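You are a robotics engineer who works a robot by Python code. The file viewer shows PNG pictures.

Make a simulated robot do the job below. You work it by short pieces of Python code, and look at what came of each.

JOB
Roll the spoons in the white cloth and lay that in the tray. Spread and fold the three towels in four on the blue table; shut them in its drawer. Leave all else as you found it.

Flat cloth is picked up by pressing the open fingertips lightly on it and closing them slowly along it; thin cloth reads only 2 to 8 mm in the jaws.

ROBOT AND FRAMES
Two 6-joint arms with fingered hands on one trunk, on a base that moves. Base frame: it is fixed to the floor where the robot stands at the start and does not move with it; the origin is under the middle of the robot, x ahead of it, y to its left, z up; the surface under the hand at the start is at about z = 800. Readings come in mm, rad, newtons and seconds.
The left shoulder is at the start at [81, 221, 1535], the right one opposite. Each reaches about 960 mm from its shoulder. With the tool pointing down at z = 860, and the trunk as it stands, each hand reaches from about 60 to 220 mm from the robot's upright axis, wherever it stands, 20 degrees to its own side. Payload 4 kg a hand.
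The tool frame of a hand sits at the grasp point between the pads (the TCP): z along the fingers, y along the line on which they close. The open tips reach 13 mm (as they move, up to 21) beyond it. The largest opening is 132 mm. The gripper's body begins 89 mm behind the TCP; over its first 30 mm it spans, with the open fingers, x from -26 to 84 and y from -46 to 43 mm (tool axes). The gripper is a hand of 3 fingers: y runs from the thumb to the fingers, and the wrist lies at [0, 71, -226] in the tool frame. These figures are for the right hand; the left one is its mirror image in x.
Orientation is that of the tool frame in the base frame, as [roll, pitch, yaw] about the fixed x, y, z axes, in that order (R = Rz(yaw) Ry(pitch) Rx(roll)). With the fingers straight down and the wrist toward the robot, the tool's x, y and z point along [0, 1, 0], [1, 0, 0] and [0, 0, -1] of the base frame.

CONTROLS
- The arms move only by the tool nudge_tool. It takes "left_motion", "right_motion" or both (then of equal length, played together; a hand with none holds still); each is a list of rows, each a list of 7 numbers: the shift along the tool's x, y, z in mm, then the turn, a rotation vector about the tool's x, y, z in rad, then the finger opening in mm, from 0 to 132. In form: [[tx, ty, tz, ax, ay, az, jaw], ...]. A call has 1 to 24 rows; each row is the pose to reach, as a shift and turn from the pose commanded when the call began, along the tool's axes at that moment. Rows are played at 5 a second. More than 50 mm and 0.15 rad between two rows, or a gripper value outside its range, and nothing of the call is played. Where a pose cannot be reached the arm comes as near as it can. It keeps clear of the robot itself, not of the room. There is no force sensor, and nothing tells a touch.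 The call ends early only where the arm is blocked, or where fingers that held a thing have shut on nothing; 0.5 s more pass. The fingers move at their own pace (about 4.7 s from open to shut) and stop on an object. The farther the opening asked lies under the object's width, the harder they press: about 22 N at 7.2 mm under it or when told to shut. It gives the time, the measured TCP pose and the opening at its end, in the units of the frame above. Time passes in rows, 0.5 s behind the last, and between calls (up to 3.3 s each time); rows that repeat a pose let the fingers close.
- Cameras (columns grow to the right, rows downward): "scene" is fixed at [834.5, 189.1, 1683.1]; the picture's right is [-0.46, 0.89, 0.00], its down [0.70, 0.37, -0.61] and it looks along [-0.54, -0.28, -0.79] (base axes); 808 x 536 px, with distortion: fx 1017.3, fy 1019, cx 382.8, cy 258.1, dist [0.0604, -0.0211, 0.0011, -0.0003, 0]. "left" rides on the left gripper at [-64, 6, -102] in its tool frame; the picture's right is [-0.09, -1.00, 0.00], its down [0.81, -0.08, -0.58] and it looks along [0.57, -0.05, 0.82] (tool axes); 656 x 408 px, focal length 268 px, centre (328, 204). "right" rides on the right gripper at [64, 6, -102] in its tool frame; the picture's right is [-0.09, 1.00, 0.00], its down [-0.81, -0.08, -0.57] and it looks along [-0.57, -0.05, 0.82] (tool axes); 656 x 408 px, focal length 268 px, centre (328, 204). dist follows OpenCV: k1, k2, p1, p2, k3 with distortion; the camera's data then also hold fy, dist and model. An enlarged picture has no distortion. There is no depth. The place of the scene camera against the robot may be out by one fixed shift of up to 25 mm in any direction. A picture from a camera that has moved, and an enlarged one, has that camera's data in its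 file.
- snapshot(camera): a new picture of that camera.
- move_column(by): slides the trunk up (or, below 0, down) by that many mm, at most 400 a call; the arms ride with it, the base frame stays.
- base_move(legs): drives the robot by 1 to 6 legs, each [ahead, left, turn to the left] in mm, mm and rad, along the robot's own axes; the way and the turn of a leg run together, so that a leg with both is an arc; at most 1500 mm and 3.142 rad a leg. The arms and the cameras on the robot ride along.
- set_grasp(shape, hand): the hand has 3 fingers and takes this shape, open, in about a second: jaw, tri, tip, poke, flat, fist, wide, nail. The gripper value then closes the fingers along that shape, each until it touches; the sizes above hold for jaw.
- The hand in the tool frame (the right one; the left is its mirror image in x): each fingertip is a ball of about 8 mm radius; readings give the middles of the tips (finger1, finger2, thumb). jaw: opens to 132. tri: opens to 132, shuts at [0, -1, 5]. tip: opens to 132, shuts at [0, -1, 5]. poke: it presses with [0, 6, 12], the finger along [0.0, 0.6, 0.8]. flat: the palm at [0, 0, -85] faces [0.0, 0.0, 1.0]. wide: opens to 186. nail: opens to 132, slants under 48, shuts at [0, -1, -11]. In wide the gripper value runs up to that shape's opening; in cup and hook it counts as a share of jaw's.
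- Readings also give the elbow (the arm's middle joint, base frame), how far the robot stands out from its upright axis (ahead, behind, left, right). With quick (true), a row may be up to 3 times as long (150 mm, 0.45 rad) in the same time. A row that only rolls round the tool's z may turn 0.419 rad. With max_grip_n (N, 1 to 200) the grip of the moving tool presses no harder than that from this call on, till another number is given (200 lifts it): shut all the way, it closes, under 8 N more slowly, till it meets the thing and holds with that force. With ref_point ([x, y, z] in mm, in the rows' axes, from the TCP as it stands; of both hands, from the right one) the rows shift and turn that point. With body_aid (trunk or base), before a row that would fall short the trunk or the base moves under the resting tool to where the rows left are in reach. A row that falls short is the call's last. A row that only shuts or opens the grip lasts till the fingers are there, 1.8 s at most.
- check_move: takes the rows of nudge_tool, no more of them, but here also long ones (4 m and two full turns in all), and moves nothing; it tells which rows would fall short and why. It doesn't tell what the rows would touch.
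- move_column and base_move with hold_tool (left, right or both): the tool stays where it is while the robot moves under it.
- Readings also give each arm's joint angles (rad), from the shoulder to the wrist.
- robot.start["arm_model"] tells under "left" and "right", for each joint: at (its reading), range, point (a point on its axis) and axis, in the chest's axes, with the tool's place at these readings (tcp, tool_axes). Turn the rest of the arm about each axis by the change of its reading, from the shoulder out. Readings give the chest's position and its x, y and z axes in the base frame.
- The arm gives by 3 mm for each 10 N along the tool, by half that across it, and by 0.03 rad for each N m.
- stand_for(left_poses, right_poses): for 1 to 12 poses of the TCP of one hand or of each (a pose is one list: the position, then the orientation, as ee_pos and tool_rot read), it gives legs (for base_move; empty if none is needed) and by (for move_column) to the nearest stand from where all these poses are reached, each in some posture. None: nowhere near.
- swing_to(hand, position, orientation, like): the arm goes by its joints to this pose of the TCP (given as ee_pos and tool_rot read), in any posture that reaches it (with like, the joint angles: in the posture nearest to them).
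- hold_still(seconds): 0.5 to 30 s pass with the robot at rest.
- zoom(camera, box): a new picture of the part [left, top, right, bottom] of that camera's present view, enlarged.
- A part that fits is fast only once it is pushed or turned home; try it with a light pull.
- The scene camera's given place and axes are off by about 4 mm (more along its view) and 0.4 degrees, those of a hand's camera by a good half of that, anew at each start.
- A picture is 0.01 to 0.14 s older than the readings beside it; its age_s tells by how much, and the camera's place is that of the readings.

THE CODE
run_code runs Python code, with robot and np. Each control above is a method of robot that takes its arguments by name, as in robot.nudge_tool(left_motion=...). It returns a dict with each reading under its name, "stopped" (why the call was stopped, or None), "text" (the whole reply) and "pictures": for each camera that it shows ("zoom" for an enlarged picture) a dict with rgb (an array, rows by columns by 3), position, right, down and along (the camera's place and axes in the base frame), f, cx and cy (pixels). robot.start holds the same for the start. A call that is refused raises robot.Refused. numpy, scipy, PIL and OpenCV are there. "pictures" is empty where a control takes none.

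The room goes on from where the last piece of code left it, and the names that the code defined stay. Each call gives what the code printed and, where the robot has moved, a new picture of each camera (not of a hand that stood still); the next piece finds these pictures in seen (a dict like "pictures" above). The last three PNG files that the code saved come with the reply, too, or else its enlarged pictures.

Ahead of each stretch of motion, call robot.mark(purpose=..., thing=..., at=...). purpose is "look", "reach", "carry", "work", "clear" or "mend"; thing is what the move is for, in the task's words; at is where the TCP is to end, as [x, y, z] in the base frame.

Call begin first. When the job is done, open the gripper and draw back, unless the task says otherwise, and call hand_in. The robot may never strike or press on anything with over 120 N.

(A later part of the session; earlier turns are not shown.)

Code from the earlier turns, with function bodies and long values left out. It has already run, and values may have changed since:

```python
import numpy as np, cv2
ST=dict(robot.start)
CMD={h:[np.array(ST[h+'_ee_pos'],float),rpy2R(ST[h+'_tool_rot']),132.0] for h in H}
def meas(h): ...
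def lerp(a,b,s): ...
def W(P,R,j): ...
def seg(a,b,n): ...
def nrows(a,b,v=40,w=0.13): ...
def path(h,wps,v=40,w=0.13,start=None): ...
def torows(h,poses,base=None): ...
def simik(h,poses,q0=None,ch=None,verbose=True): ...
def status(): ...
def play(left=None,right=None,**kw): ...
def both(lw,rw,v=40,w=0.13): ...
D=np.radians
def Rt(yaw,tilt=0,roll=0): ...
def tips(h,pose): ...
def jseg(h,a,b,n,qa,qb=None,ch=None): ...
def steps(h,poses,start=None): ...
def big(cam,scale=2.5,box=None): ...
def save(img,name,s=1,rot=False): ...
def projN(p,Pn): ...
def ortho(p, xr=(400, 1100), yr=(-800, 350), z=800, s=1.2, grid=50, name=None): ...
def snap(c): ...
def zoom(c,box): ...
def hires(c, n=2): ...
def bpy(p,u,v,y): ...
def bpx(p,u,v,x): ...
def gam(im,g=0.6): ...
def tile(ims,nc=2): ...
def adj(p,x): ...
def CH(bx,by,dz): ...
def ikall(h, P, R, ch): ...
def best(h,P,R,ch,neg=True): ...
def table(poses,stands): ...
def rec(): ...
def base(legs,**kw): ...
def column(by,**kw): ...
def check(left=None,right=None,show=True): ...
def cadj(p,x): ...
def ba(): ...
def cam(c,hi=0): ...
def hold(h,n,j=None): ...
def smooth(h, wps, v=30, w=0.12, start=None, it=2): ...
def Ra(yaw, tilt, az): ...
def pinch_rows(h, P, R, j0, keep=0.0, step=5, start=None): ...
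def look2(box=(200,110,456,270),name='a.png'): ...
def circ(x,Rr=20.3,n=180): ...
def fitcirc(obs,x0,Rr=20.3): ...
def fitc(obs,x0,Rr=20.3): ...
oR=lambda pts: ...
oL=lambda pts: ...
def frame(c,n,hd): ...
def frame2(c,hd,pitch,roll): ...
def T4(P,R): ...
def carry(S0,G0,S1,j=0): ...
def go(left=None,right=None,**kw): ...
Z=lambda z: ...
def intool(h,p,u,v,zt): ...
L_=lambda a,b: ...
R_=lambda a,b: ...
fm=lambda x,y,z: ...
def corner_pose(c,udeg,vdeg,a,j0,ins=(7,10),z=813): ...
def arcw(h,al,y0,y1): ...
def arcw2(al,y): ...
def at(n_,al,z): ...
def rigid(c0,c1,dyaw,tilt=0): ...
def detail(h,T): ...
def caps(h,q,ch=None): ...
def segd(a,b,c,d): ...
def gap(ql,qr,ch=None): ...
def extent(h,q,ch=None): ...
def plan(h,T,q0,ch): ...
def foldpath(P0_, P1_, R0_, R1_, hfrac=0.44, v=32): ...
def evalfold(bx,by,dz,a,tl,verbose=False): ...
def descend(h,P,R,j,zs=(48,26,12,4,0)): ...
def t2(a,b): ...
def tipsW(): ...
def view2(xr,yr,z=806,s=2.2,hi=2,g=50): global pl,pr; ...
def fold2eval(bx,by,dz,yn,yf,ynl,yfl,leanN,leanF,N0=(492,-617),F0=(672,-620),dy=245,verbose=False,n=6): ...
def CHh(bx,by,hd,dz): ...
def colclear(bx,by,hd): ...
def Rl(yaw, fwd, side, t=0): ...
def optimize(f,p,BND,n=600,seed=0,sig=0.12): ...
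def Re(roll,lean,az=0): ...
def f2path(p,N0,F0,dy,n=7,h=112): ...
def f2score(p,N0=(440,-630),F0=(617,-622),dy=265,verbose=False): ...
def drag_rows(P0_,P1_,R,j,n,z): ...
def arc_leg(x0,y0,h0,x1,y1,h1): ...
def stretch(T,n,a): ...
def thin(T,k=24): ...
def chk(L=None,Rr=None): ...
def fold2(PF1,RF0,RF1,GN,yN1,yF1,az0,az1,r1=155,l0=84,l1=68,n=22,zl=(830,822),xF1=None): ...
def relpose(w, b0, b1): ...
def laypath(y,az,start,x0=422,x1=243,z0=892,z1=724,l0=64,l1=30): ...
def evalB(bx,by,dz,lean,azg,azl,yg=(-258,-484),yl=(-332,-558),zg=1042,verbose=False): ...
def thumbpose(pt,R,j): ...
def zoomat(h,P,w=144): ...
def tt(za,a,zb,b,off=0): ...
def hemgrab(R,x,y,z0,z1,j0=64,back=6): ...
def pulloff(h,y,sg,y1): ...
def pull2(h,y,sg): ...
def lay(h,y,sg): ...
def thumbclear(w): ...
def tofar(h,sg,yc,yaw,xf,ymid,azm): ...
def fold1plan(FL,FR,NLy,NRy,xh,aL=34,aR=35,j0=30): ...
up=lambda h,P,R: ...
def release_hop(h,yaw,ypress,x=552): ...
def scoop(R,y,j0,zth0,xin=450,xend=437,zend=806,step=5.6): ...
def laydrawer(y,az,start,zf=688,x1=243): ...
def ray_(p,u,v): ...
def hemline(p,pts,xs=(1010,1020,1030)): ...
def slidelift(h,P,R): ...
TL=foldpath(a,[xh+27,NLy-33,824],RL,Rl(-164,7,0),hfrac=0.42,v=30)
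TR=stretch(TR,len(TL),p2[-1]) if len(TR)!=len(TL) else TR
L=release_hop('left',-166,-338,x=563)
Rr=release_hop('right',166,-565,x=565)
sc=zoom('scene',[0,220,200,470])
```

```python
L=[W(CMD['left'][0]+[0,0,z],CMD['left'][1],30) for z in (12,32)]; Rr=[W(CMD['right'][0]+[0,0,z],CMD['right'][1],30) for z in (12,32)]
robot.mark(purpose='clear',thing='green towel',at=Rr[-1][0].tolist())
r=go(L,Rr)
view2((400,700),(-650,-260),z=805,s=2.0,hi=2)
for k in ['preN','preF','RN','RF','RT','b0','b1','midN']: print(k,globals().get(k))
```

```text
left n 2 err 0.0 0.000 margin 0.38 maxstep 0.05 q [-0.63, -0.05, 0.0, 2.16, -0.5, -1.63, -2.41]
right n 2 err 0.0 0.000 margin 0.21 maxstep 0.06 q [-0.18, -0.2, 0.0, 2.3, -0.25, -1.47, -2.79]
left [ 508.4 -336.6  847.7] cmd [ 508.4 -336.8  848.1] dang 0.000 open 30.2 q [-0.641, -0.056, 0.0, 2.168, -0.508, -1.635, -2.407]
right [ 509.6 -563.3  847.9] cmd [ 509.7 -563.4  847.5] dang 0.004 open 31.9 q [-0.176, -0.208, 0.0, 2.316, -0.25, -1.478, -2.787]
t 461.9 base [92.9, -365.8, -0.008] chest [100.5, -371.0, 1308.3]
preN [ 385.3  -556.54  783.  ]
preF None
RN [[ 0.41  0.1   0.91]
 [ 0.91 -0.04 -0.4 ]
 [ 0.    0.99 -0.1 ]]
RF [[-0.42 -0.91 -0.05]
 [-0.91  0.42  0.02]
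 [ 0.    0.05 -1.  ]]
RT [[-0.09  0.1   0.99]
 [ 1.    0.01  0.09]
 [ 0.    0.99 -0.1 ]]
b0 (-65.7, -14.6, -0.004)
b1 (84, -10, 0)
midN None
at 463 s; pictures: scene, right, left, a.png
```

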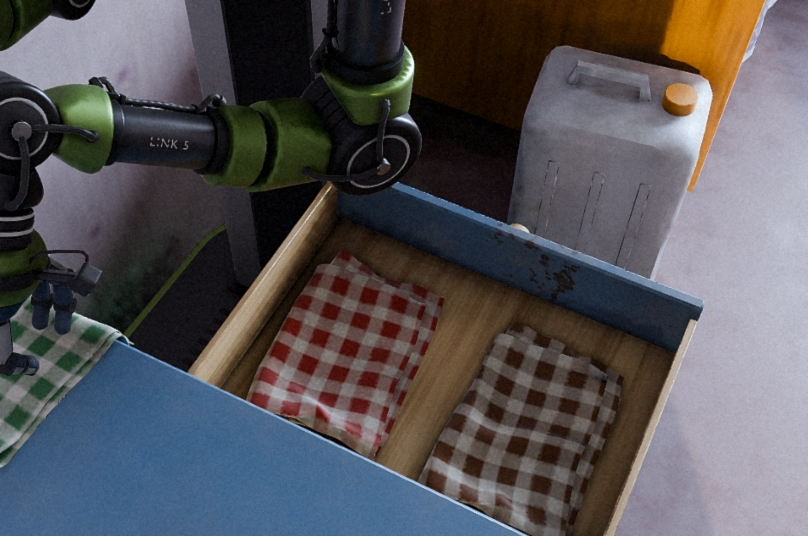

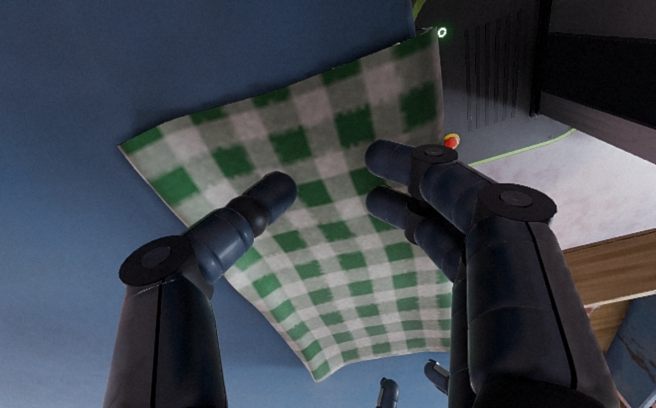

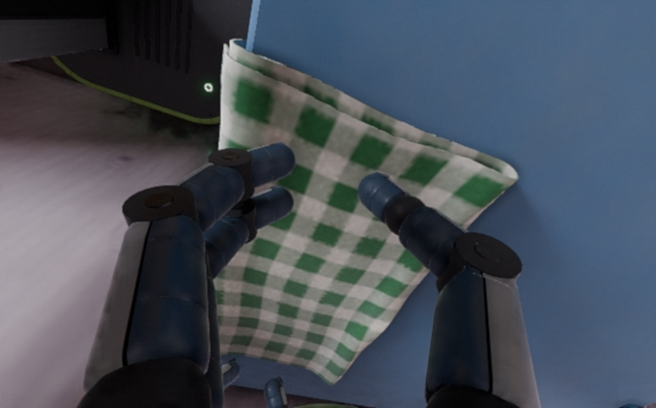

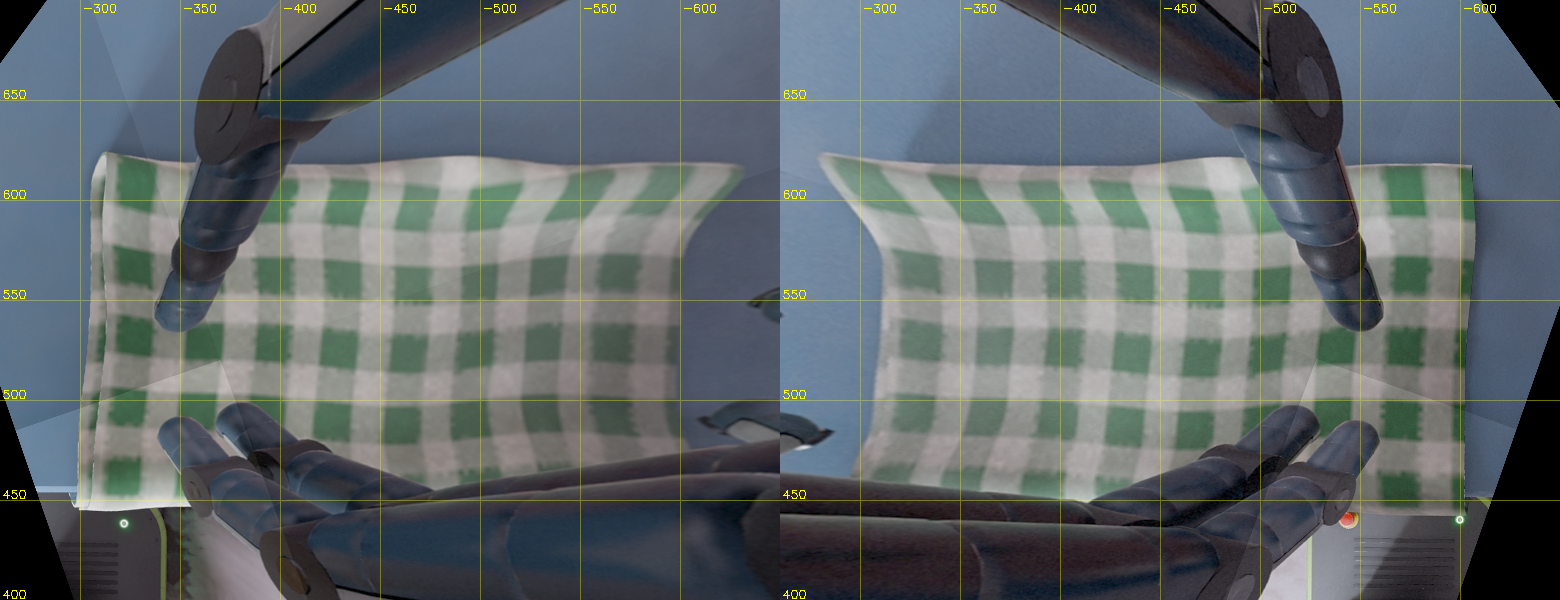

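```python
yEdge=-602.5; nose=616
bx=ST['robot x, y, heading']; B1=(48,-225,D(-14))
wl=relpose(CMD['left'],bx,B1); wr=relpose(CMD['right'],bx,B1); print(wl[0],wr[0],colclear(48,-225,-14))
RN=Re(0,84,-24); RF=Ra(155,3,155)
SC=scoop(RN,yEdge+24,90,733,xin=456,xend=437,zend=807)
preN=np.array([385.3,yEdge+44.5,783.])
th=np.array([nose+9,yEdge+16,0.]); PF=th+(19+8.5)*np.array([np.cos(D(155)),np.sin(D(155)),0]); PF[2]=813.5
print(SC[0][0],PF)
def toF2(wl,wr):
    Rr=smooth('right',[W([372,-535,850],Re(76,38,-18),56),W([368,-550,812],Re(14,76,-23),84),W(preN,RN,90)],v=30,w=0.145,start=wr)
    L=smooth('left',[W([540,-380,885],Ra(170,2,170),34),W([PF[0]-2,PF[1]+3,884],RF,38)],v=30,w=0.1,start=wl)
    L=stretch(L,len(Rr),wl); return L,Rr
L,Rr=toF2(wl,wr); ch=CHh(48,-225,-14,-226.3)
ql,_=simik('left',L,ch=ch); qr,_=simik('right',Rr,ch=ch)
print([round(gap(a,b,ch)[0]) for a,b in zip(ql,qr)]); print([round(extent('right',q,ch)[0][1]) for q in qr]); print([round(thumbclear(w)) for w in Rr])
def tipsmin(w):
    P,R,j=w; pts=[P+R@np.array(v) for v in ([12,j/2+8.5,5],[-12,j/2+8.5,5],[0,-j/2-8.5,4],[64,6,-102])]
    return [round(max(p[0] for p in pts)),round(min(p[2] for p in pts))]
print([tipsmin(w) for w in Rr])
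```

```text
[ 458.74 -294.1   848.1 ] [ 406.94 -514.7   847.5 ] 71.3559733882113
[ 457.47 -578.5   786.5 ] [ 600.08 -574.88  813.5 ]
left n 24 err 0.0 0.000 margin 0.38 maxstep 0.09 q [-0.71, 0.79, 0.0, 1.02, -0.32, -1.24, -2.61]
right n 24 err 0.0 0.000 margin 0.17 maxstep 0.17 q [-0.15, -0.69, 0.0, 2.02, -0.38, -0.63, 0.55]
[61, 60, 61, 64, 68, 74, 81, 89, 96, 97, 93, 89, 88, 93, 102, 110, 115, 120, 126, 133, 141, 148, 155, 162]
[-591, -589, -585, -580, -583, -587, -590, -591, -592, -592, -591, -590, -588, -586, -585, -583, -580, -577, -573, -569, -565, -566, -569, -573]
[43, 45, 48, 52, 55, 59, 64, 69, 73, 79, 84, 89, 93, 94, 94, 94, 94, 94, 94, 93, 90, 84, 73, 60]
[[425, 842], [421, 841], [417, 840], [412, 839], [407, 839], [402, 838], [396, 838], [395, 839], [397, 839], [398, 840], [399, 841], [400, 842], [401, 839], [401, 833], [402, 824], [402, 815], [401, 806], [399, 797], [397, 788], [396, 780], [395, 771], [395, 760], [397, 745], [400, 729]]
at 463 s; pictures: none, as the robot has not moved
```

```python
robot.mark(purpose='reach',thing='green towel',at=preN.tolist())
r=base([arc_leg(bx[0],bx[1],bx[2],*B1)])
CMD['left'][2]=30; CMD['right'][2]=30
L,Rr=toF2(CMD['left'],CMD['right'])
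r=go(L,Rr); tipsW()
a=zoomat('right',[445,-595,780],220); b=cam('left',2)
save(tile([gam(a['rgb']),gam(ortho(b,(520,660),(-660,-480),808,3,25))]),'a.png')
```

```text
base None [59.6, -227.0, -0.242]
left n 24 err 0.0 0.000 margin 0.38 maxstep 0.08 q [-0.71, 0.78, 0.0, 1.04, -0.32, -1.25, -2.61]
right n 24 err 0.0 0.000 margin 0.16 maxstep 0.17 q [-0.15, -0.69, 0.0, 2.02, -0.39, -0.62, 0.56]
left [ 597.9 -573.5  883.1] cmd [ 598.08 -571.88  884.  ] dang 0.003 open 35.7 q [-0.717, 0.768, 0.0, 1.056, -0.325, -1.262, -2.604]
right [ 385.  -558.6  782.7] cmd [ 385.3 -558.   783. ] dang 0.006 open 88.7 q [-0.175, -0.702, 0.0, 2.026, -0.424, -0.63, 0.606]
t 470.6 base [59.5, -227.0, -0.244] chest [54.9, -228.6, 1308.3]
left 35.7 [[-12.5, 26.6, 6.1], [11.5, 27.4, 6.6], [0.0, -28.5, 4.6]] [[578.8, -550.8, 878.5], [567.9, -572.3, 878.0], [623.5, -585.4, 877.0]]
right 88.7 [[12.5, 53.1, 4.6], [-12.3, 53.4, 5.2], [0.3, -54.1, 3.9]] [[399.4, -551.2, 835.0], [389.8, -574.1, 835.3], [383.5, -557.8, 728.5]]
at 471 s; pictures: scene, right, left, a.png
```

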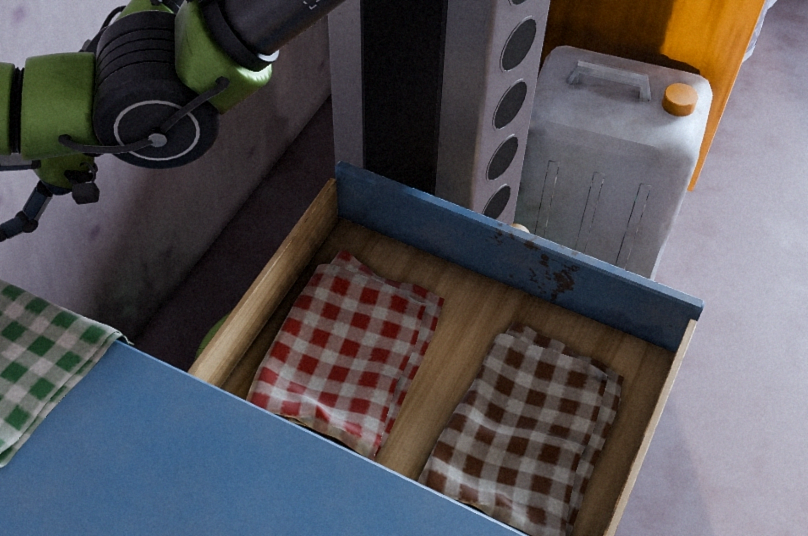

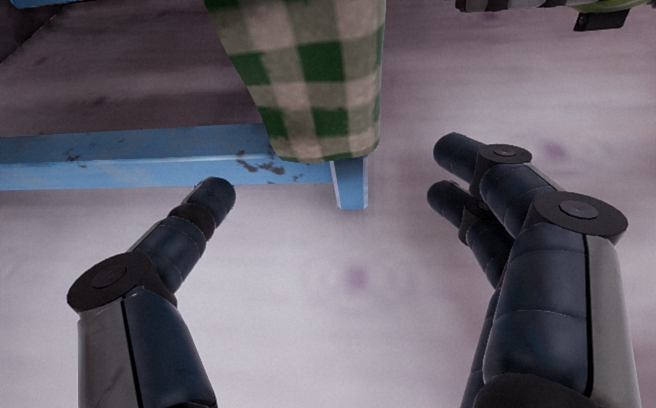

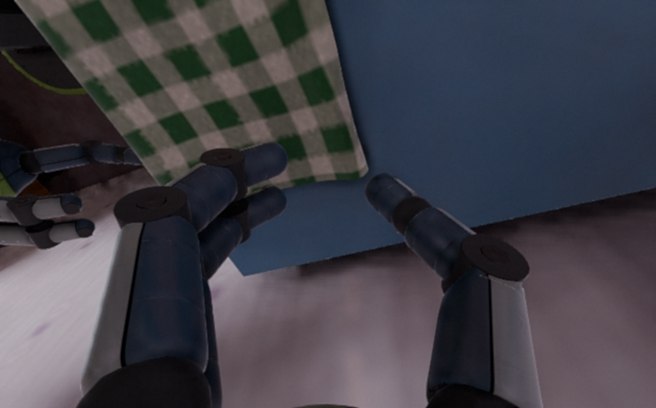

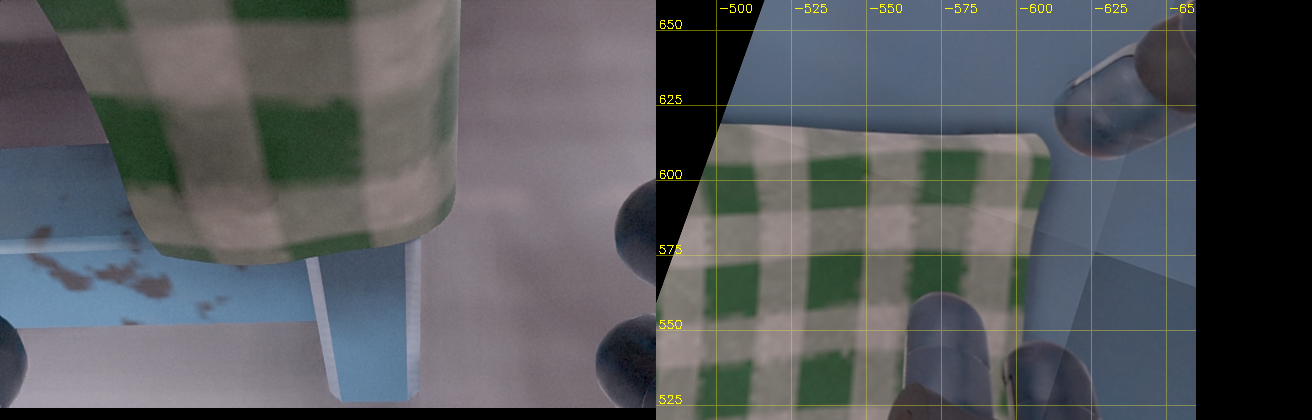

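```python
for uv in [(162,255),(125,190),(95,110),(40,5),(455,200),(380,247)]:
    print(uv,[bpx(a,*uv,x).round(1).tolist() for x in (440,447)])
print([ (w[0]+w[1]@np.array([0,-(w[2]/2+8.5),4])).round(0).tolist() for w in SC])
```

```text
(162, 255) [[440.0, -603.7, 739.4], [447.0, -612.0, 736.0]]
(125, 190) [[440.0, -581.9, 737.3], [447.0, -588.9, 733.8]]
(95, 110) [[440.0, -560.4, 738.3], [447.0, -566.2, 734.8]]
(40, 5) [[440.0, -538.1, 736.6], [447.0, -542.6, 733.1]]
(455, 200) [[440.0, -589.4, 807.7], [447.0, -596.8, 808.2]]
(380, 247) [[440.0, -603.7, 791.3], [447.0, -611.9, 790.9]]
[[456.0, -578.0, 733.0], [456.0, -578.0, 737.0], [456.0, -578.0, 741.0], [456.0, -578.0, 745.0], [453.0, -578.0, 750.0], [449.0, -578.0, 754.0], [446.0, -579.0, 758.0], [442.0, -579.0, 762.0], [440.0, -579.0, 766.0], [439.0, -579.0, 771.0], [438.0, -579.0, 775.0], [437.0, -579.0, 779.0], [437.0, -579.0, 783.0], [437.0, -579.0, 788.0], [437.0, -580.0, 792.0], [437.0, -580.0, 795.0], [437.0, -580.0, 798.0], [437.0, -580.0, 798.0], [437.0, -580.0, 798.0]]
at 471 s; pictures: none, as the robot has not moved
```

```python
SC=scoop(RN,yEdge+24,101,722,xin=456,xend=437,zend=807)
app=[W([408,-564,781],RN,96),W([432,-571,781],RN,101),W([450,-576.5,781],RN,101)]
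Rr=app+SC
pF=pinch_rows('left',PF,RF,38,keep=-1,step=4)
L=descend('left',PF,RF,38)+[W(PF+[0,0,-0.1],RF,38)]+pF
L+= [L[-1]]*(len(Rr)-len(L))
print(len(L),len(Rr),check(L,Rr),[round(thumbclear(w)) for w in Rr])
ql,_=simik('left',L,verbose=False); qr,_=simik('right',Rr,verbose=False); print(min(gap(a_,b_)[0] for a_,b_ in zip(ql,qr)))
robot.mark(purpose='reach',thing='green towel',at=Rr[-1][0].tolist())
r=go(L,Rr,max_grip_n=20); tipsW()
a,b=look2()
```

```text
left n 24 err 0.0 0.000 margin 0.41 maxstep 0.07 q [-0.73, 0.71, 0.0, 0.95, -0.35, -1.11, -2.54]
right n 24 err 0.0 0.000 margin 0.52 maxstep 0.09 q [-0.06, -0.58, 0.0, 2.05, -0.25, -0.73, 0.36]
24 24 True [37, 13, -5, 5, 5, 5, 5, 5, 5, 7, -7, -3, 0, 3, 4, 5, 6, 6, 6, 6, 6, 6, 6, 6]
70.00991039386005
left n 24 err 0.0 0.000 margin 0.41 maxstep 0.07 q [-0.73, 0.71, 0.0, 0.95, -0.35, -1.11, -2.54]
right n 24 err 0.0 0.000 margin 0.52 maxstep 0.09 q [-0.06, -0.58, 0.0, 2.05, -0.25, -0.73, 0.36]
left [ 584.1 -569.   813.7] cmd [ 583.76 -567.27  813.5 ] dang 0.003 open 7.2 q [-0.731, 0.707, 0.0, 0.962, -0.353, -1.121, -2.534]
right [ 434.5 -579.4  806.7] cmd [ 434.18 -578.5   807.  ] dang 0.005 open 6.7 q [-0.066, -0.585, 0.0, 2.051, -0.258, -0.728, 0.368]
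t 475.9 base [59.5, -227.0, -0.244] chest [54.9, -228.4, 1308.3]
left 7.2 [[-11.5, 5.6, 3.0], [11.4, 6.4, 3.2], [-0.8, -5.2, -0.2]] [[583.7, -556.1, 811.0], [573.4, -576.6, 810.8], [589.2, -570.5, 813.6]]
right 6.7 [[12.0, 8.7, 3.6], [-11.9, 10.2, 3.7], [-0.3, -7.5, 1.6]] [[443.5, -570.3, 814.9], [434.0, -592.2, 816.5], [435.1, -580.0, 799.1]]
at 476 s; pictures: scene, right, left, a.png
```

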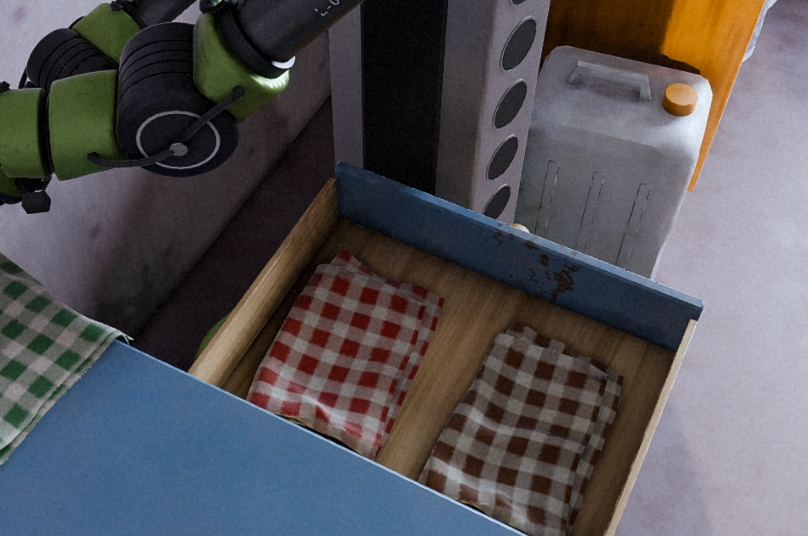

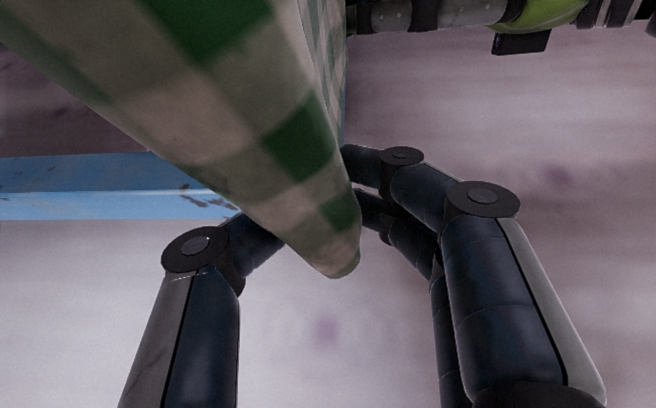

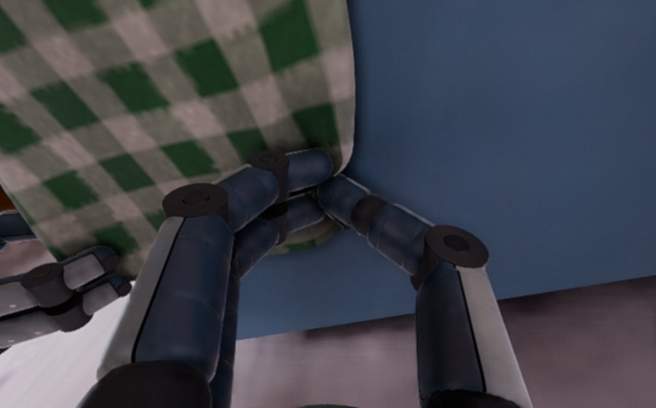

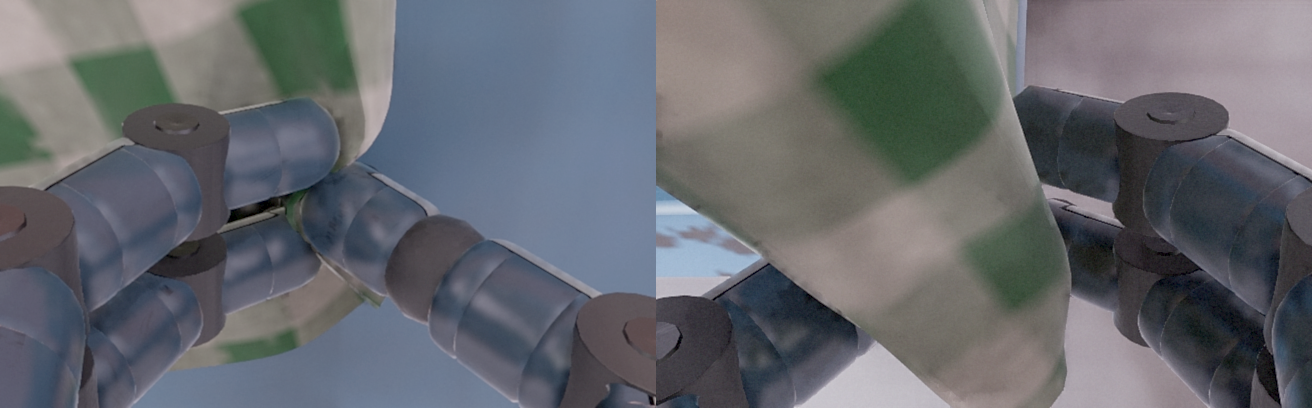

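```python
PF1=pF[-1][0].copy(); GN1=SC[-1][0].copy()
A,B=fold2(PF1,RF,Rl(175,0,56),GN1,-334,-350,-24,18,r1=157,l1=69,n=23,zl=(839,820))
print(check(A,B))
ql,_=simik('left',A,verbose=False); qr,_=simik('right',B,verbose=False); print([round(gap(a_,b_)[0]) for a_,b_ in zip(ql,qr)])
chk(A,B)
```

```text
left n 23 err 0.0 0.000 margin 0.29 maxstep 0.09 q [-0.12, -0.07, 0.0, 1.83, 0.63, -0.72, -2.72]
right n 23 err 0.0 0.000 margin 0.26 maxstep 0.19 q [-0.81, -0.56, 0.0, 1.85, -2.38, -0.76, -0.37]
True
[75, 74, 72, 71, 71, 70, 69, 69, 69, 69, 69, 69, 70, 71, 71, 70, 68, 67, 65, 64, 63, 63, 62]
every row is in reach
at 476 s; pictures: scene
```

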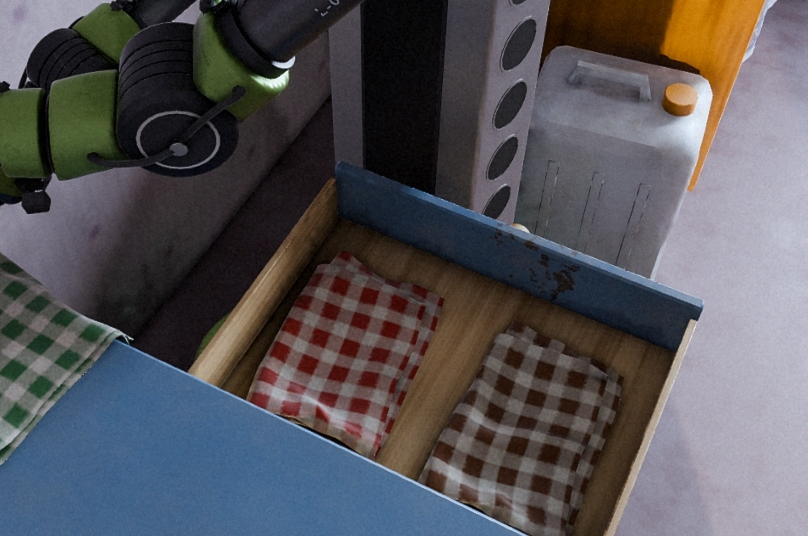

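```python
robot.mark(purpose='work',thing='green towel',at=B[-1][0].tolist())
r=go(A,B); tipsW()
sc=zoom('scene',[0,220,240,520]); save(gam(sc['rgb']),'b.png')
```

```text
left n 23 err 0.0 0.000 margin 0.29 maxstep 0.09 q [-0.12, -0.07, 0.0, 1.83, 0.63, -0.72, -2.72]
right n 23 err 0.0 0.000 margin 0.26 maxstep 0.19 q [-0.81, -0.56, 0.0, 1.85, -2.38, -0.76, -0.37]
left [ 583.5 -350.9  838.8] cmd [ 583.76 -350.    839.  ] dang 0.006 open 6.8 q [-0.129, -0.077, 0.0, 1.845, 0.62, -0.724, -2.705]
right [ 434.1 -334.1  820.2] cmd [ 434.18 -334.    820.  ] dang 0.003 open 5.9 q [-0.817, -0.567, 0.0, 1.855, -2.381, -0.766, -0.374]
t 481.8 base [59.5, -227.0, -0.244] chest [54.6, -227.1, 1308.3]
left 6.8 [[-11.5, 5.6, 3.0], [11.4, 6.4, 3.2], [0.2, -3.5, 0.5]] [[578.9, -346.6, 827.2], [576.1, -359.6, 845.9], [587.0, -351.6, 838.9]]
right 5.9 [[12.0, 8.7, 3.6], [-12.1, 11.3, 5.3], [-0.1, -4.6, 1.4]] [[435.4, -341.8, 807.1], [432.1, -318.4, 813.0], [437.3, -334.8, 823.7]]
at 482 s; pictures: scene, right, left, b.png
```

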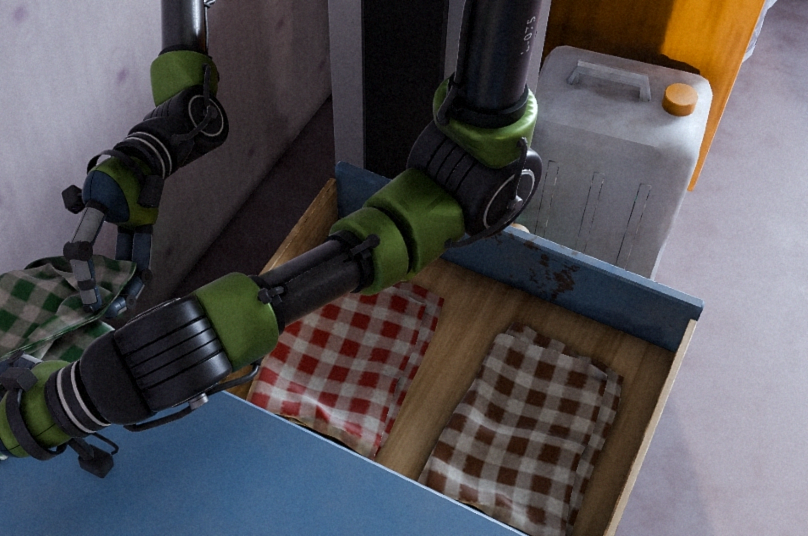

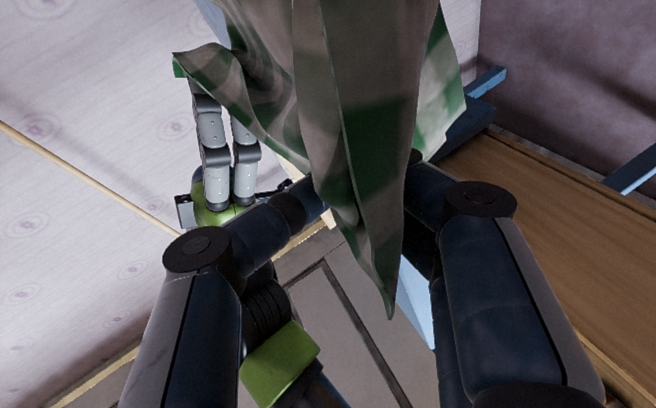

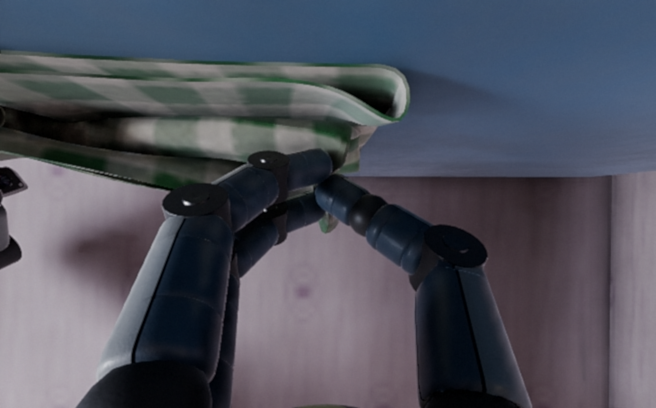

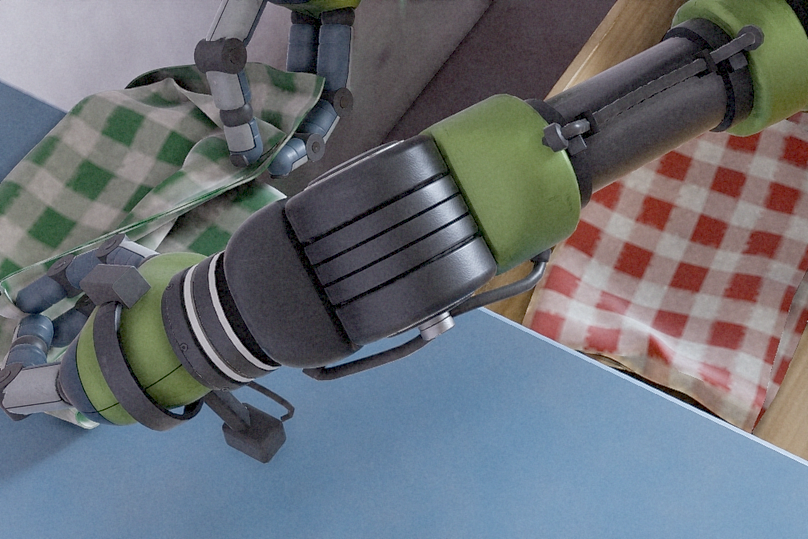

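```python
P,R,_=CMD['left']; zt=R[:,2]
T=[W(P,R,10),W(P-zt*1,R,19),W(P-zt*4,R,28),W(P-zt*10,R,36),W(P-zt*22,R,42)]
T+=smooth('left',[W([584,-318,875],Rl(177,0,36),44),W([584,-345,916],Ra(180,0,180),44)],v=22,w=0.14,start=T[-1])
print(len(T),check(T,None)); qr=np.array(ST['right_joint angles']); ql,_=simik('left',T,verbose=False); print([round(gap(a_,qr)[0]) for a_ in ql])
robot.mark(purpose='clear',thing='green towel',at=T[-1][0].tolist())
r=go(T,None)
b=cam('left',2); save(tile([gam(ortho(b,(400,680),(-520,-240),812,2.6,50))]),'a.png')
```

```text
left n 13 err 0.0 0.000 margin 0.27 maxstep 0.19 q [-0.51, 0.33, 0.0, 1.88, -0.46, -1.66, -2.56]
13 True
[65, 65, 65, 67, 72, 76, 82, 85, 85, 86, 87, 89, 93]
left n 13 err 0.0 0.000 margin 0.27 maxstep 0.19 q [-0.51, 0.33, 0.0, 1.88, -0.46, -1.66, -2.56]
left [ 583.8 -345.9  916. ] cmd [ 584. -345.  916.] dang 0.007 open 42.9 q [-0.518, 0.333, 0.0, 1.887, -0.463, -1.667, -2.559]
right [ 433.7 -334.5  820.3] cmd [ 434.18 -334.    820.  ] dang 0.004 open 5.9 q [-0.819, -0.569, 0.0, 1.857, -2.381, -0.768, -0.374]
t 485.0 base [59.5, -227.0, -0.244] chest [55.0, -227.8, 1308.3]
at 485 s; pictures: scene, left, a.png
```

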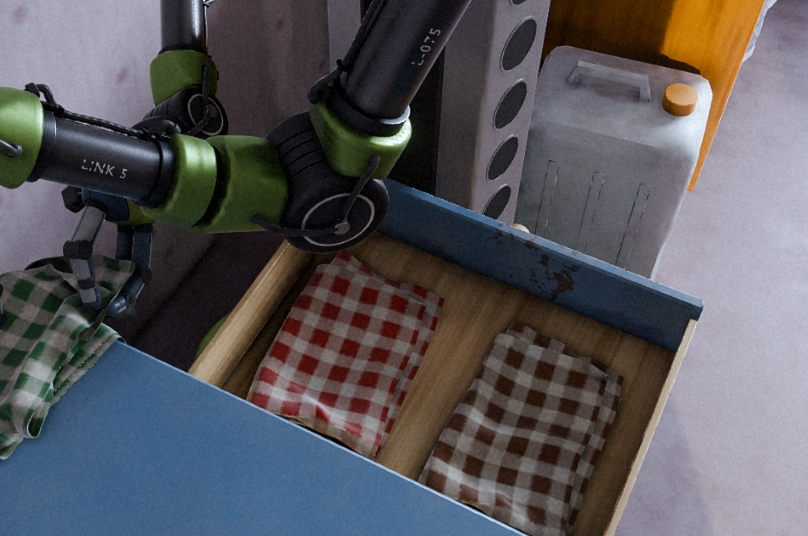

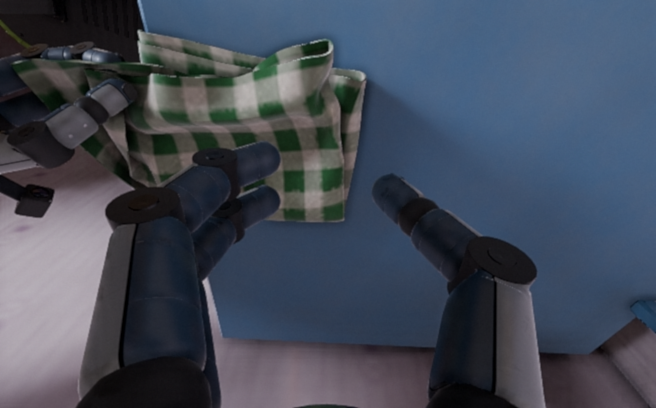

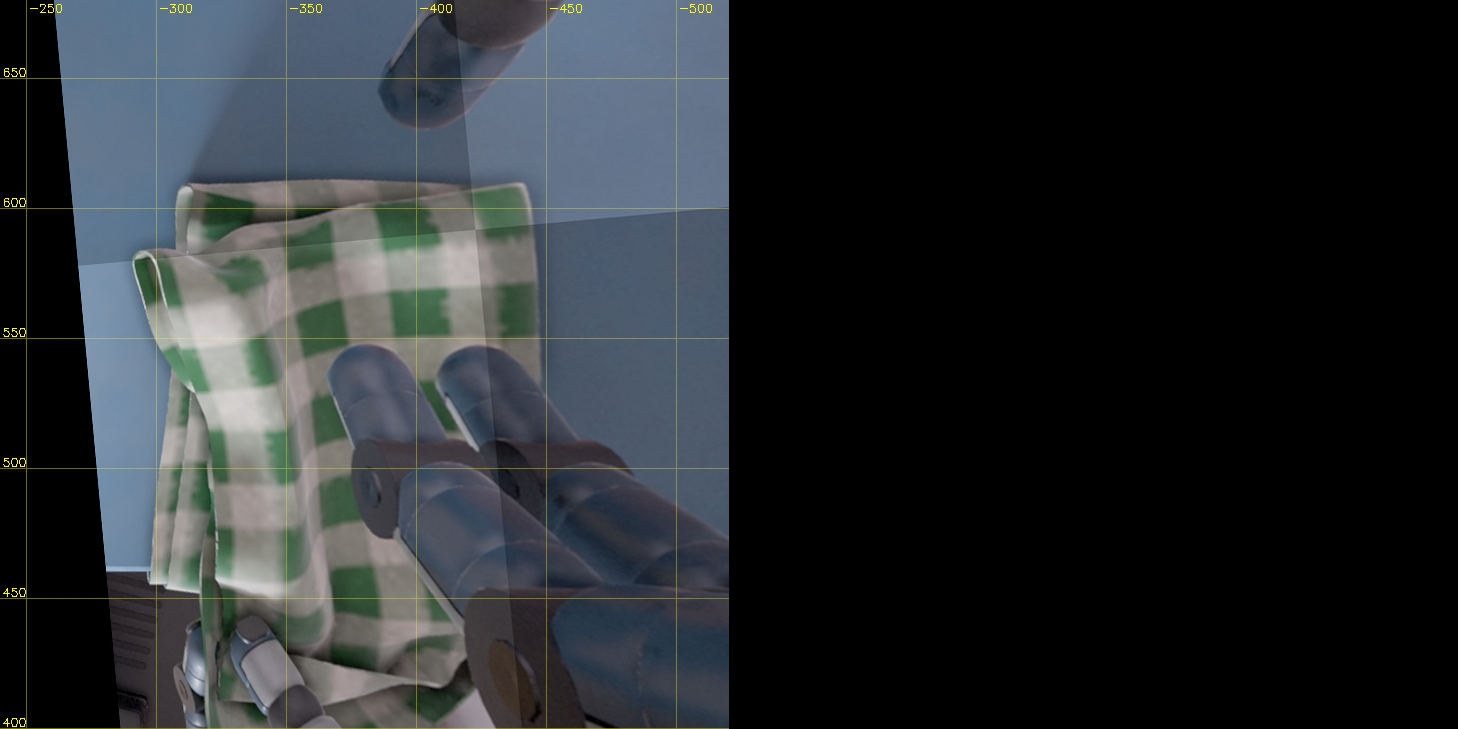

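```python
P,R,_=CMD['right']; RT=Re(0,84,5); yMid=-374
T=[W(P+[-1,0,1],R,10),W(P+[-4,0,2],R,19),W(P+[-12,-1,4],R,27),W(P+[-27,-4,6],R,34),W(P+[-48,-9,9],R,39),W(P+[-70,-14,10],R,44)]
T+=smooth('right',[W([348,-358,822],Re(128,73,15),58),W([350,-368,800],Re(64,80,10),84),W([370,yMid,777],RT,108)],v=26,w=0.147,start=T[-1],it=1)
print(len(T),check(None,T)); ql=np.array(ST['left_joint angles']); qr,_=simik('right',T,verbose=False); print([round(gap(ql,b_)[0]) for b_ in qr]); print([round(extent('right',q)[1][1]) for q in qr]); print([tipsmin(w) for w in T])
print([np.round(caps('right',q)['elbow'][0]).tolist() for q in qr[::5]])
chk(None,T)
```

```text
right n 26 err 0.0 0.000 margin 0.36 maxstep 0.15 q [-0.96, -0.71, 0.0, 2.01, -0.64, -0.74, 0.98]
26 True
[90, 92, 98, 110, 128, 134, 144, 152, 155, 158, 158, 155, 152, 149, 147, 146, 146, 147, 147, 148, 149, 151, 154, 158, 163, 162]
[-306, -306, -307, -310, -315, -320, -316, -313, -310, -307, -302, -298, -295, -293, -291, -290, -291, -293, -297, -301, -306, -307, -303, -300, -298, -297]
[[443, 803], [442, 800], [435, 799], [422, 798], [402, 799], [381, 798], [378, 794], [374, 792], [370, 790], [367, 789], [366, 789], [366, 783], [365, 776], [364, 771], [363, 767], [361, 764], [360, 763], [359, 763], [359, 764], [361, 758], [365, 749], [369, 740], [373, 733], [376, 725], [379, 719], [383, 714]]
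[[-75.0, -538.0, 971.0], [-80.0, -618.0, 1002.0], [-9.0, -646.0, 991.0], [-8.0, -637.0, 985.0], [-42.0, -628.0, 992.0], [-98.0, -590.0, 999.0]]
every row is in reach
at 485 s; pictures: scene
```

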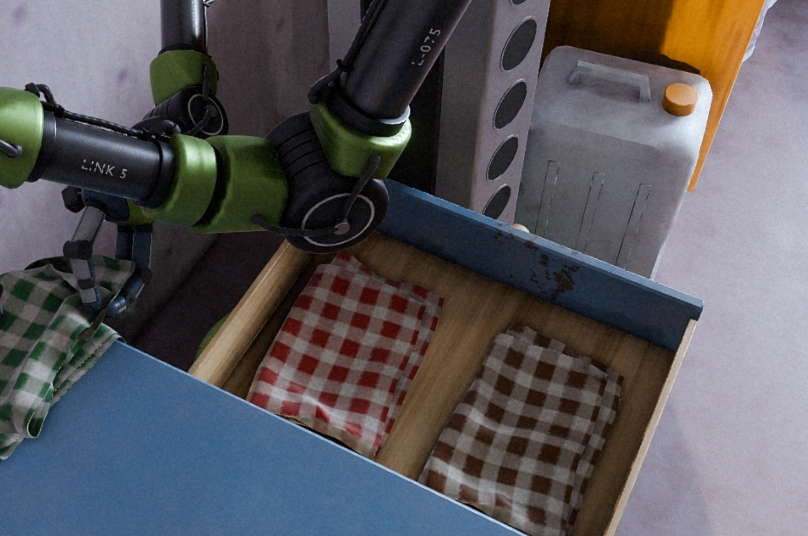

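```python
print([round(extent('right',q)[0][1]) for q in qr])
def variant(xb,az1,az2,l1,l2,yb,zb):
    T=[W(P+[-1,0,1],R,10),W(P+[-4,0,2],R,19),W(P+[-12,0,4],R,27),W(P+[-27,0,6],Re(156,69,16),34),W(P+[-46,0,9],Re(152,69,13),39),W(P+[-66,0,10],Re(146,70,10),44)]
    T+=smooth('right',[W([xb,yb,zb],Re(122,l1,az1),58),W([xb+2,(yb+yMid)/2,800],Re(60,l2,az2),84),W([374,yMid,777],RT,108)],v=26,w=0.147,start=T[-1],it=1)
    qr,w=simik('right',T,verbose=False); return T,qr,w
for args in [(358,5,0,73,80,-338,822),(358,0,-3,73,80,-338,822),(360,-3,-5,78,84,-338,815),(360,5,2,80,84,-340,815)]:
    T,qr,w=variant(*args); print(args,len(T),np.round(w,2),round(min(extent('right',q)[0][1] for q in qr)),round(max(extent('right',q)[1][1] for q in qr)),np.round(steps('right',T),2))
```

```text
[-622, -624, -632, -645, -667, -695, -706, -713, -716, -717, -715, -712, -710, -708, -707, -706, -705, -705, -705, -704, -702, -699, -694, -688, -681, -671]
(358, 5, 0, 73, 80, -338, 822) 26 [0.01 0.   0.16 0.28] -691 -238 [20.02  0.14]
(358, 0, -3, 73, 80, -338, 822) 26 [0.01 0.   0.09 0.28] -691 -222 [20.02  0.14]
(360, -3, -5, 78, 84, -338, 815) 26 [0.01 0.   0.03 0.28] -691 -210 [20.02  0.14]
(360, 5, 2, 80, 84, -340, 815) 26 [0.01 0.   0.16 0.28] -691 -240 [20.02  0.14]
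at 485 s; pictures: none, as the robot has not moved
```

```python
def boxd(p,lo,hi): return np.linalg.norm(np.maximum(np.maximum(np.array(lo)-p,p-np.array(hi)),0))
def drawerclear(h,q,ch=None):
    d=[]
    for k,(a_,b_,r_) in caps(h,q,ch).items():
        for u in np.linspace(0,1,7):
            p=a_+(b_-a_)*u; d.append((min(boxd(p,[110,-244,660],[128,222,790]),boxd(p,[128,-240,660],[452,218,764]))-r_,k))
    return min(d)
def variant(xb,az0,az1,az2,l1,l2,yb,zb):
    T=[W(P+[-1,0,1],R,10),W(P+[-4,0,2],R,19),W(P+[-12,0,4],R,27),W(P+[-27,0,6],Re(156,69,16),34),W(P+[-46,0,9],Re(152,68,13),39),W(P+[-65,0,10],Re(146,67,az0),44)]
    T+=smooth('right',[W([xb,yb,zb],Re(120,l1,az1),58),W([xb+2,(yb+yMid)/2,803],Re(60,l2,az2),84),W([374,yMid,777],RT,108)],v=26,w=0.147,start=T[-1],it=1)
    qr,w=simik('right',T,verbose=False); return T,qr,w
for args in [(360,10,5,0,73,80,-338,822),(360,9,7,5,70,78,-338,825),(360,9,8,6,70,78,-336,825),(362,8,6,5,70,78,-340,825)]:
    T,qr,w=variant(*args); print(args,len(T),np.round(w,2),round(min(extent('right',q)[0][1] for q in qr)),min(drawerclear('right',q) for q in qr),np.round(steps('right',T),2))
```

```text
(360, 10, 5, 0, 73, 80, -338, 822) 26 [0.01 0.   0.17 0.25] -692 (np.float64(21.18656425606443), 'wrist') [19.24  0.13]
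(360, 9, 7, 5, 70, 78, -338, 825) 26 [0.01 0.   0.25 0.28] -690 (np.float64(38.103177733734924), 'wrist') [19.24  0.15]
(360, 9, 8, 6, 70, 78, -336, 825) 26 [0.01 0.   0.27 0.28] -690 (np.float64(39.651173532930216), 'wrist') [19.24  0.15]
(362, 8, 6, 5, 70, 78, -340, 825) 26 [0.01 0.   0.25 0.3 ] -688 (np.float64(37.13847394263691), 'wrist') [19.24  0.16]
at 485 s; pictures: none, as the robot has not moved
```

```python
T=[W(P+[-1,0,1],R,10),W(P+[-4,0,2],R,19),W(P+[-12,0,4],R,27),W(P+[-27,0,6],Re(155,69,16),34),W(P+[-46,0,9],Re(152,68,13),39),W(P+[-65,0,10],Re(147,67,9),44)]
T+=smooth('right',[W([360,-338,825],Re(120,70,7),58),W([362,-356,803],Re(60,78,5),84),W([374,yMid,777],RT,108)],v=26,w=0.14,start=T[-1],it=1)
qr,w=simik('right',T); print(len(T),round(min(extent('right',q)[0][1] for q in qr)),min(drawerclear('right',q) for q in qr),steps('right',T),min(gap(ql,q)[0] for q in qr))
assert min(extent('right',q)[0][1] for q in qr)>-695
robot.mark(purpose='clear',thing='green towel',at=T[-1][0].tolist())
r=go(None,T); tipsW()
b=cam('left',2); a=zoomat('right',[440,-374,770],330); save(tile([gam(ortho(b,(400,680),(-500,-260),812,2.4,50)),gam(a['rgb'])]),'a.png')
```

```text
right n 26 err 0.0 0.000 margin 0.25 maxstep 0.27 q [-0.93, -0.7, 0.0, 2.01, -0.63, -0.73, 0.95]
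26 -691 (np.float64(38.10317616954207), 'wrist') [np.float64(19.235384061671343), np.float64(0.13320454445929553)] 90.01834499885322
right n 26 err 0.0 0.000 margin 0.25 maxstep 0.27 q [-0.93, -0.7, 0.0, 2.01, -0.63, -0.73, 0.95]
left [ 584.1 -346.5  915.5] cmd [ 584. -345.  916.] dang 0.005 open 42.9 q [-0.518, 0.333, 0.0, 1.885, -0.461, -1.663, -2.557]
right [ 373.7 -375.   776.4] cmd [ 374. -374.  777.] dang 0.003 open 109.1 q [-0.949, -0.709, 0.0, 2.007, -0.646, -0.737, 0.976]
t 491.3 base [59.5, -227.0, -0.244] chest [54.8, -228.0, 1308.3]
left 42.9 [[-13.0, 30.0, 4.5], [11.5, 30.2, 5.5], [-0.6, -31.3, 3.8]] [[554.1, -333.4, 911.1], [553.8, -357.9, 910.1], [615.4, -346.0, 911.6]]
right 109.1 [[11.7, 61.7, 5.6], [-11.9, 62.9, 6.2], [0.5, -62.0, 3.7]] [[384.5, -362.2, 837.2], [387.3, -385.6, 838.4], [371.0, -374.9, 714.3]]
at 491 s; pictures: scene, right, a.png
```

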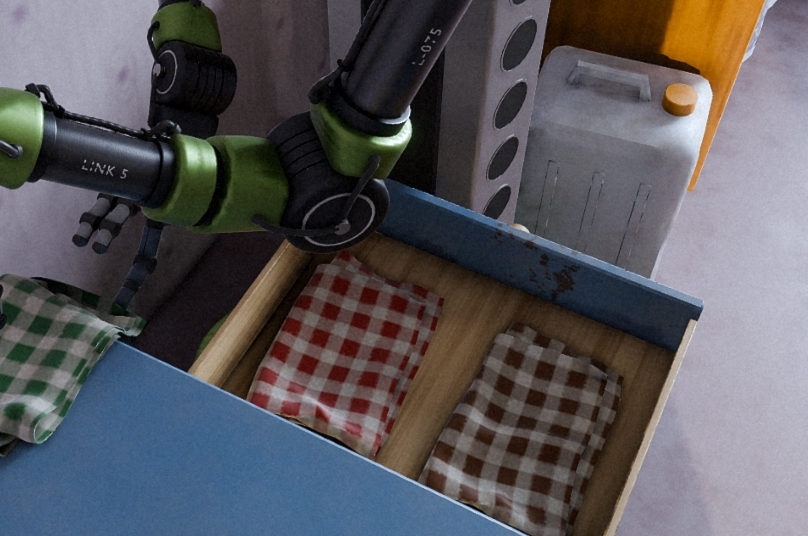

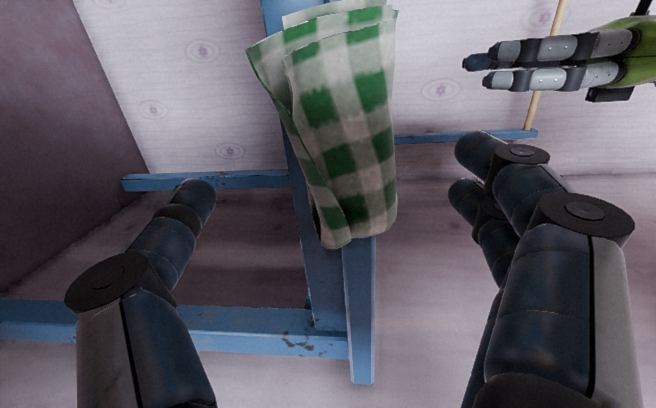

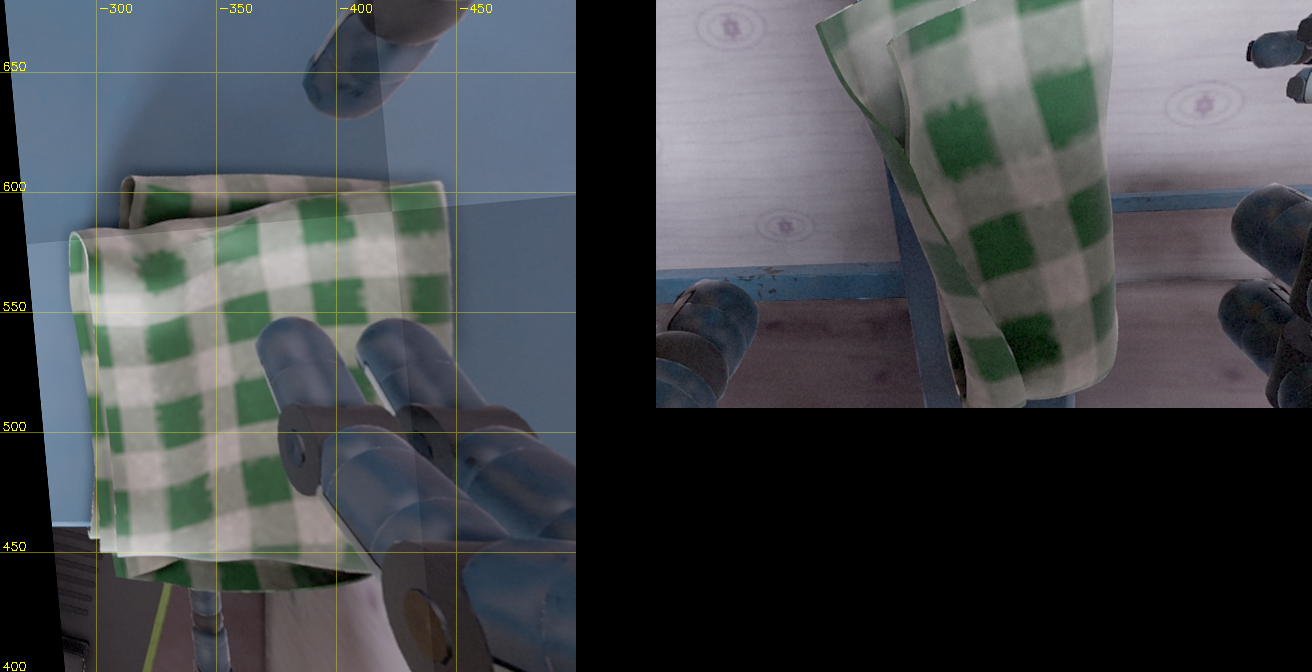

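```python
pr=cam('right',2); pl=b
for x in (405,415,425,435,445):
    print(x,[bpx(pr,2*u,2*v,x).round(0).tolist() for u,v in [(248,50),(275,105),(300,160),(322,240),(283,15)]])
# the outer hem as the left camera sees it
c=pl['position']
for q in [(440,-308),(433,-350),(437,-400),(441,-414)]:
    p=np.array([q[0],q[1],812.]); print(q,[(c+(p-c)*(z-c[2])/(812-c[2])).round(0).tolist() for z in (770,755,740)])
save(gam(pr['rgb'][0:560,400:900]),'a.png')
```

```text
405 [[405.0, -319.0, 740.0], [405.0, -344.0, 748.0], [405.0, -373.0, 757.0], [405.0, -428.0, 764.0], [405.0, -308.0, 758.0]]
415 [[415.0, -319.0, 736.0], [415.0, -345.0, 745.0], [415.0, -377.0, 754.0], [415.0, -436.0, 762.0], [415.0, -307.0, 756.0]]
425 [[425.0, -319.0, 732.0], [425.0, -347.0, 741.0], [425.0, -381.0, 752.0], [425.0, -444.0, 760.0], [425.0, -305.0, 753.0]]
435 [[435.0, -318.0, 728.0], [435.0, -348.0, 738.0], [435.0, -384.0, 749.0], [435.0, -452.0, 758.0], [435.0, -304.0, 751.0]]
445 [[445.0, -318.0, 724.0], [445.0, -350.0, 735.0], [445.0, -388.0, 746.0], [445.0, -459.0, 756.0], [445.0, -303.0, 748.0]]
(440, -308) [[412.0, -314.0, 770.0], [402.0, -316.0, 755.0], [392.0, -318.0, 740.0]]
(433, -350) [[403.0, -364.0, 770.0], [393.0, -369.0, 755.0], [382.0, -374.0, 740.0]]
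(437, -400) [[408.0, -424.0, 770.0], [398.0, -433.0, 755.0], [387.0, -442.0, 740.0]]
(441, -414) [[413.0, -441.0, 770.0], [403.0, -451.0, 755.0], [393.0, -460.0, 740.0]]
at 491 s; pictures: a.png
```

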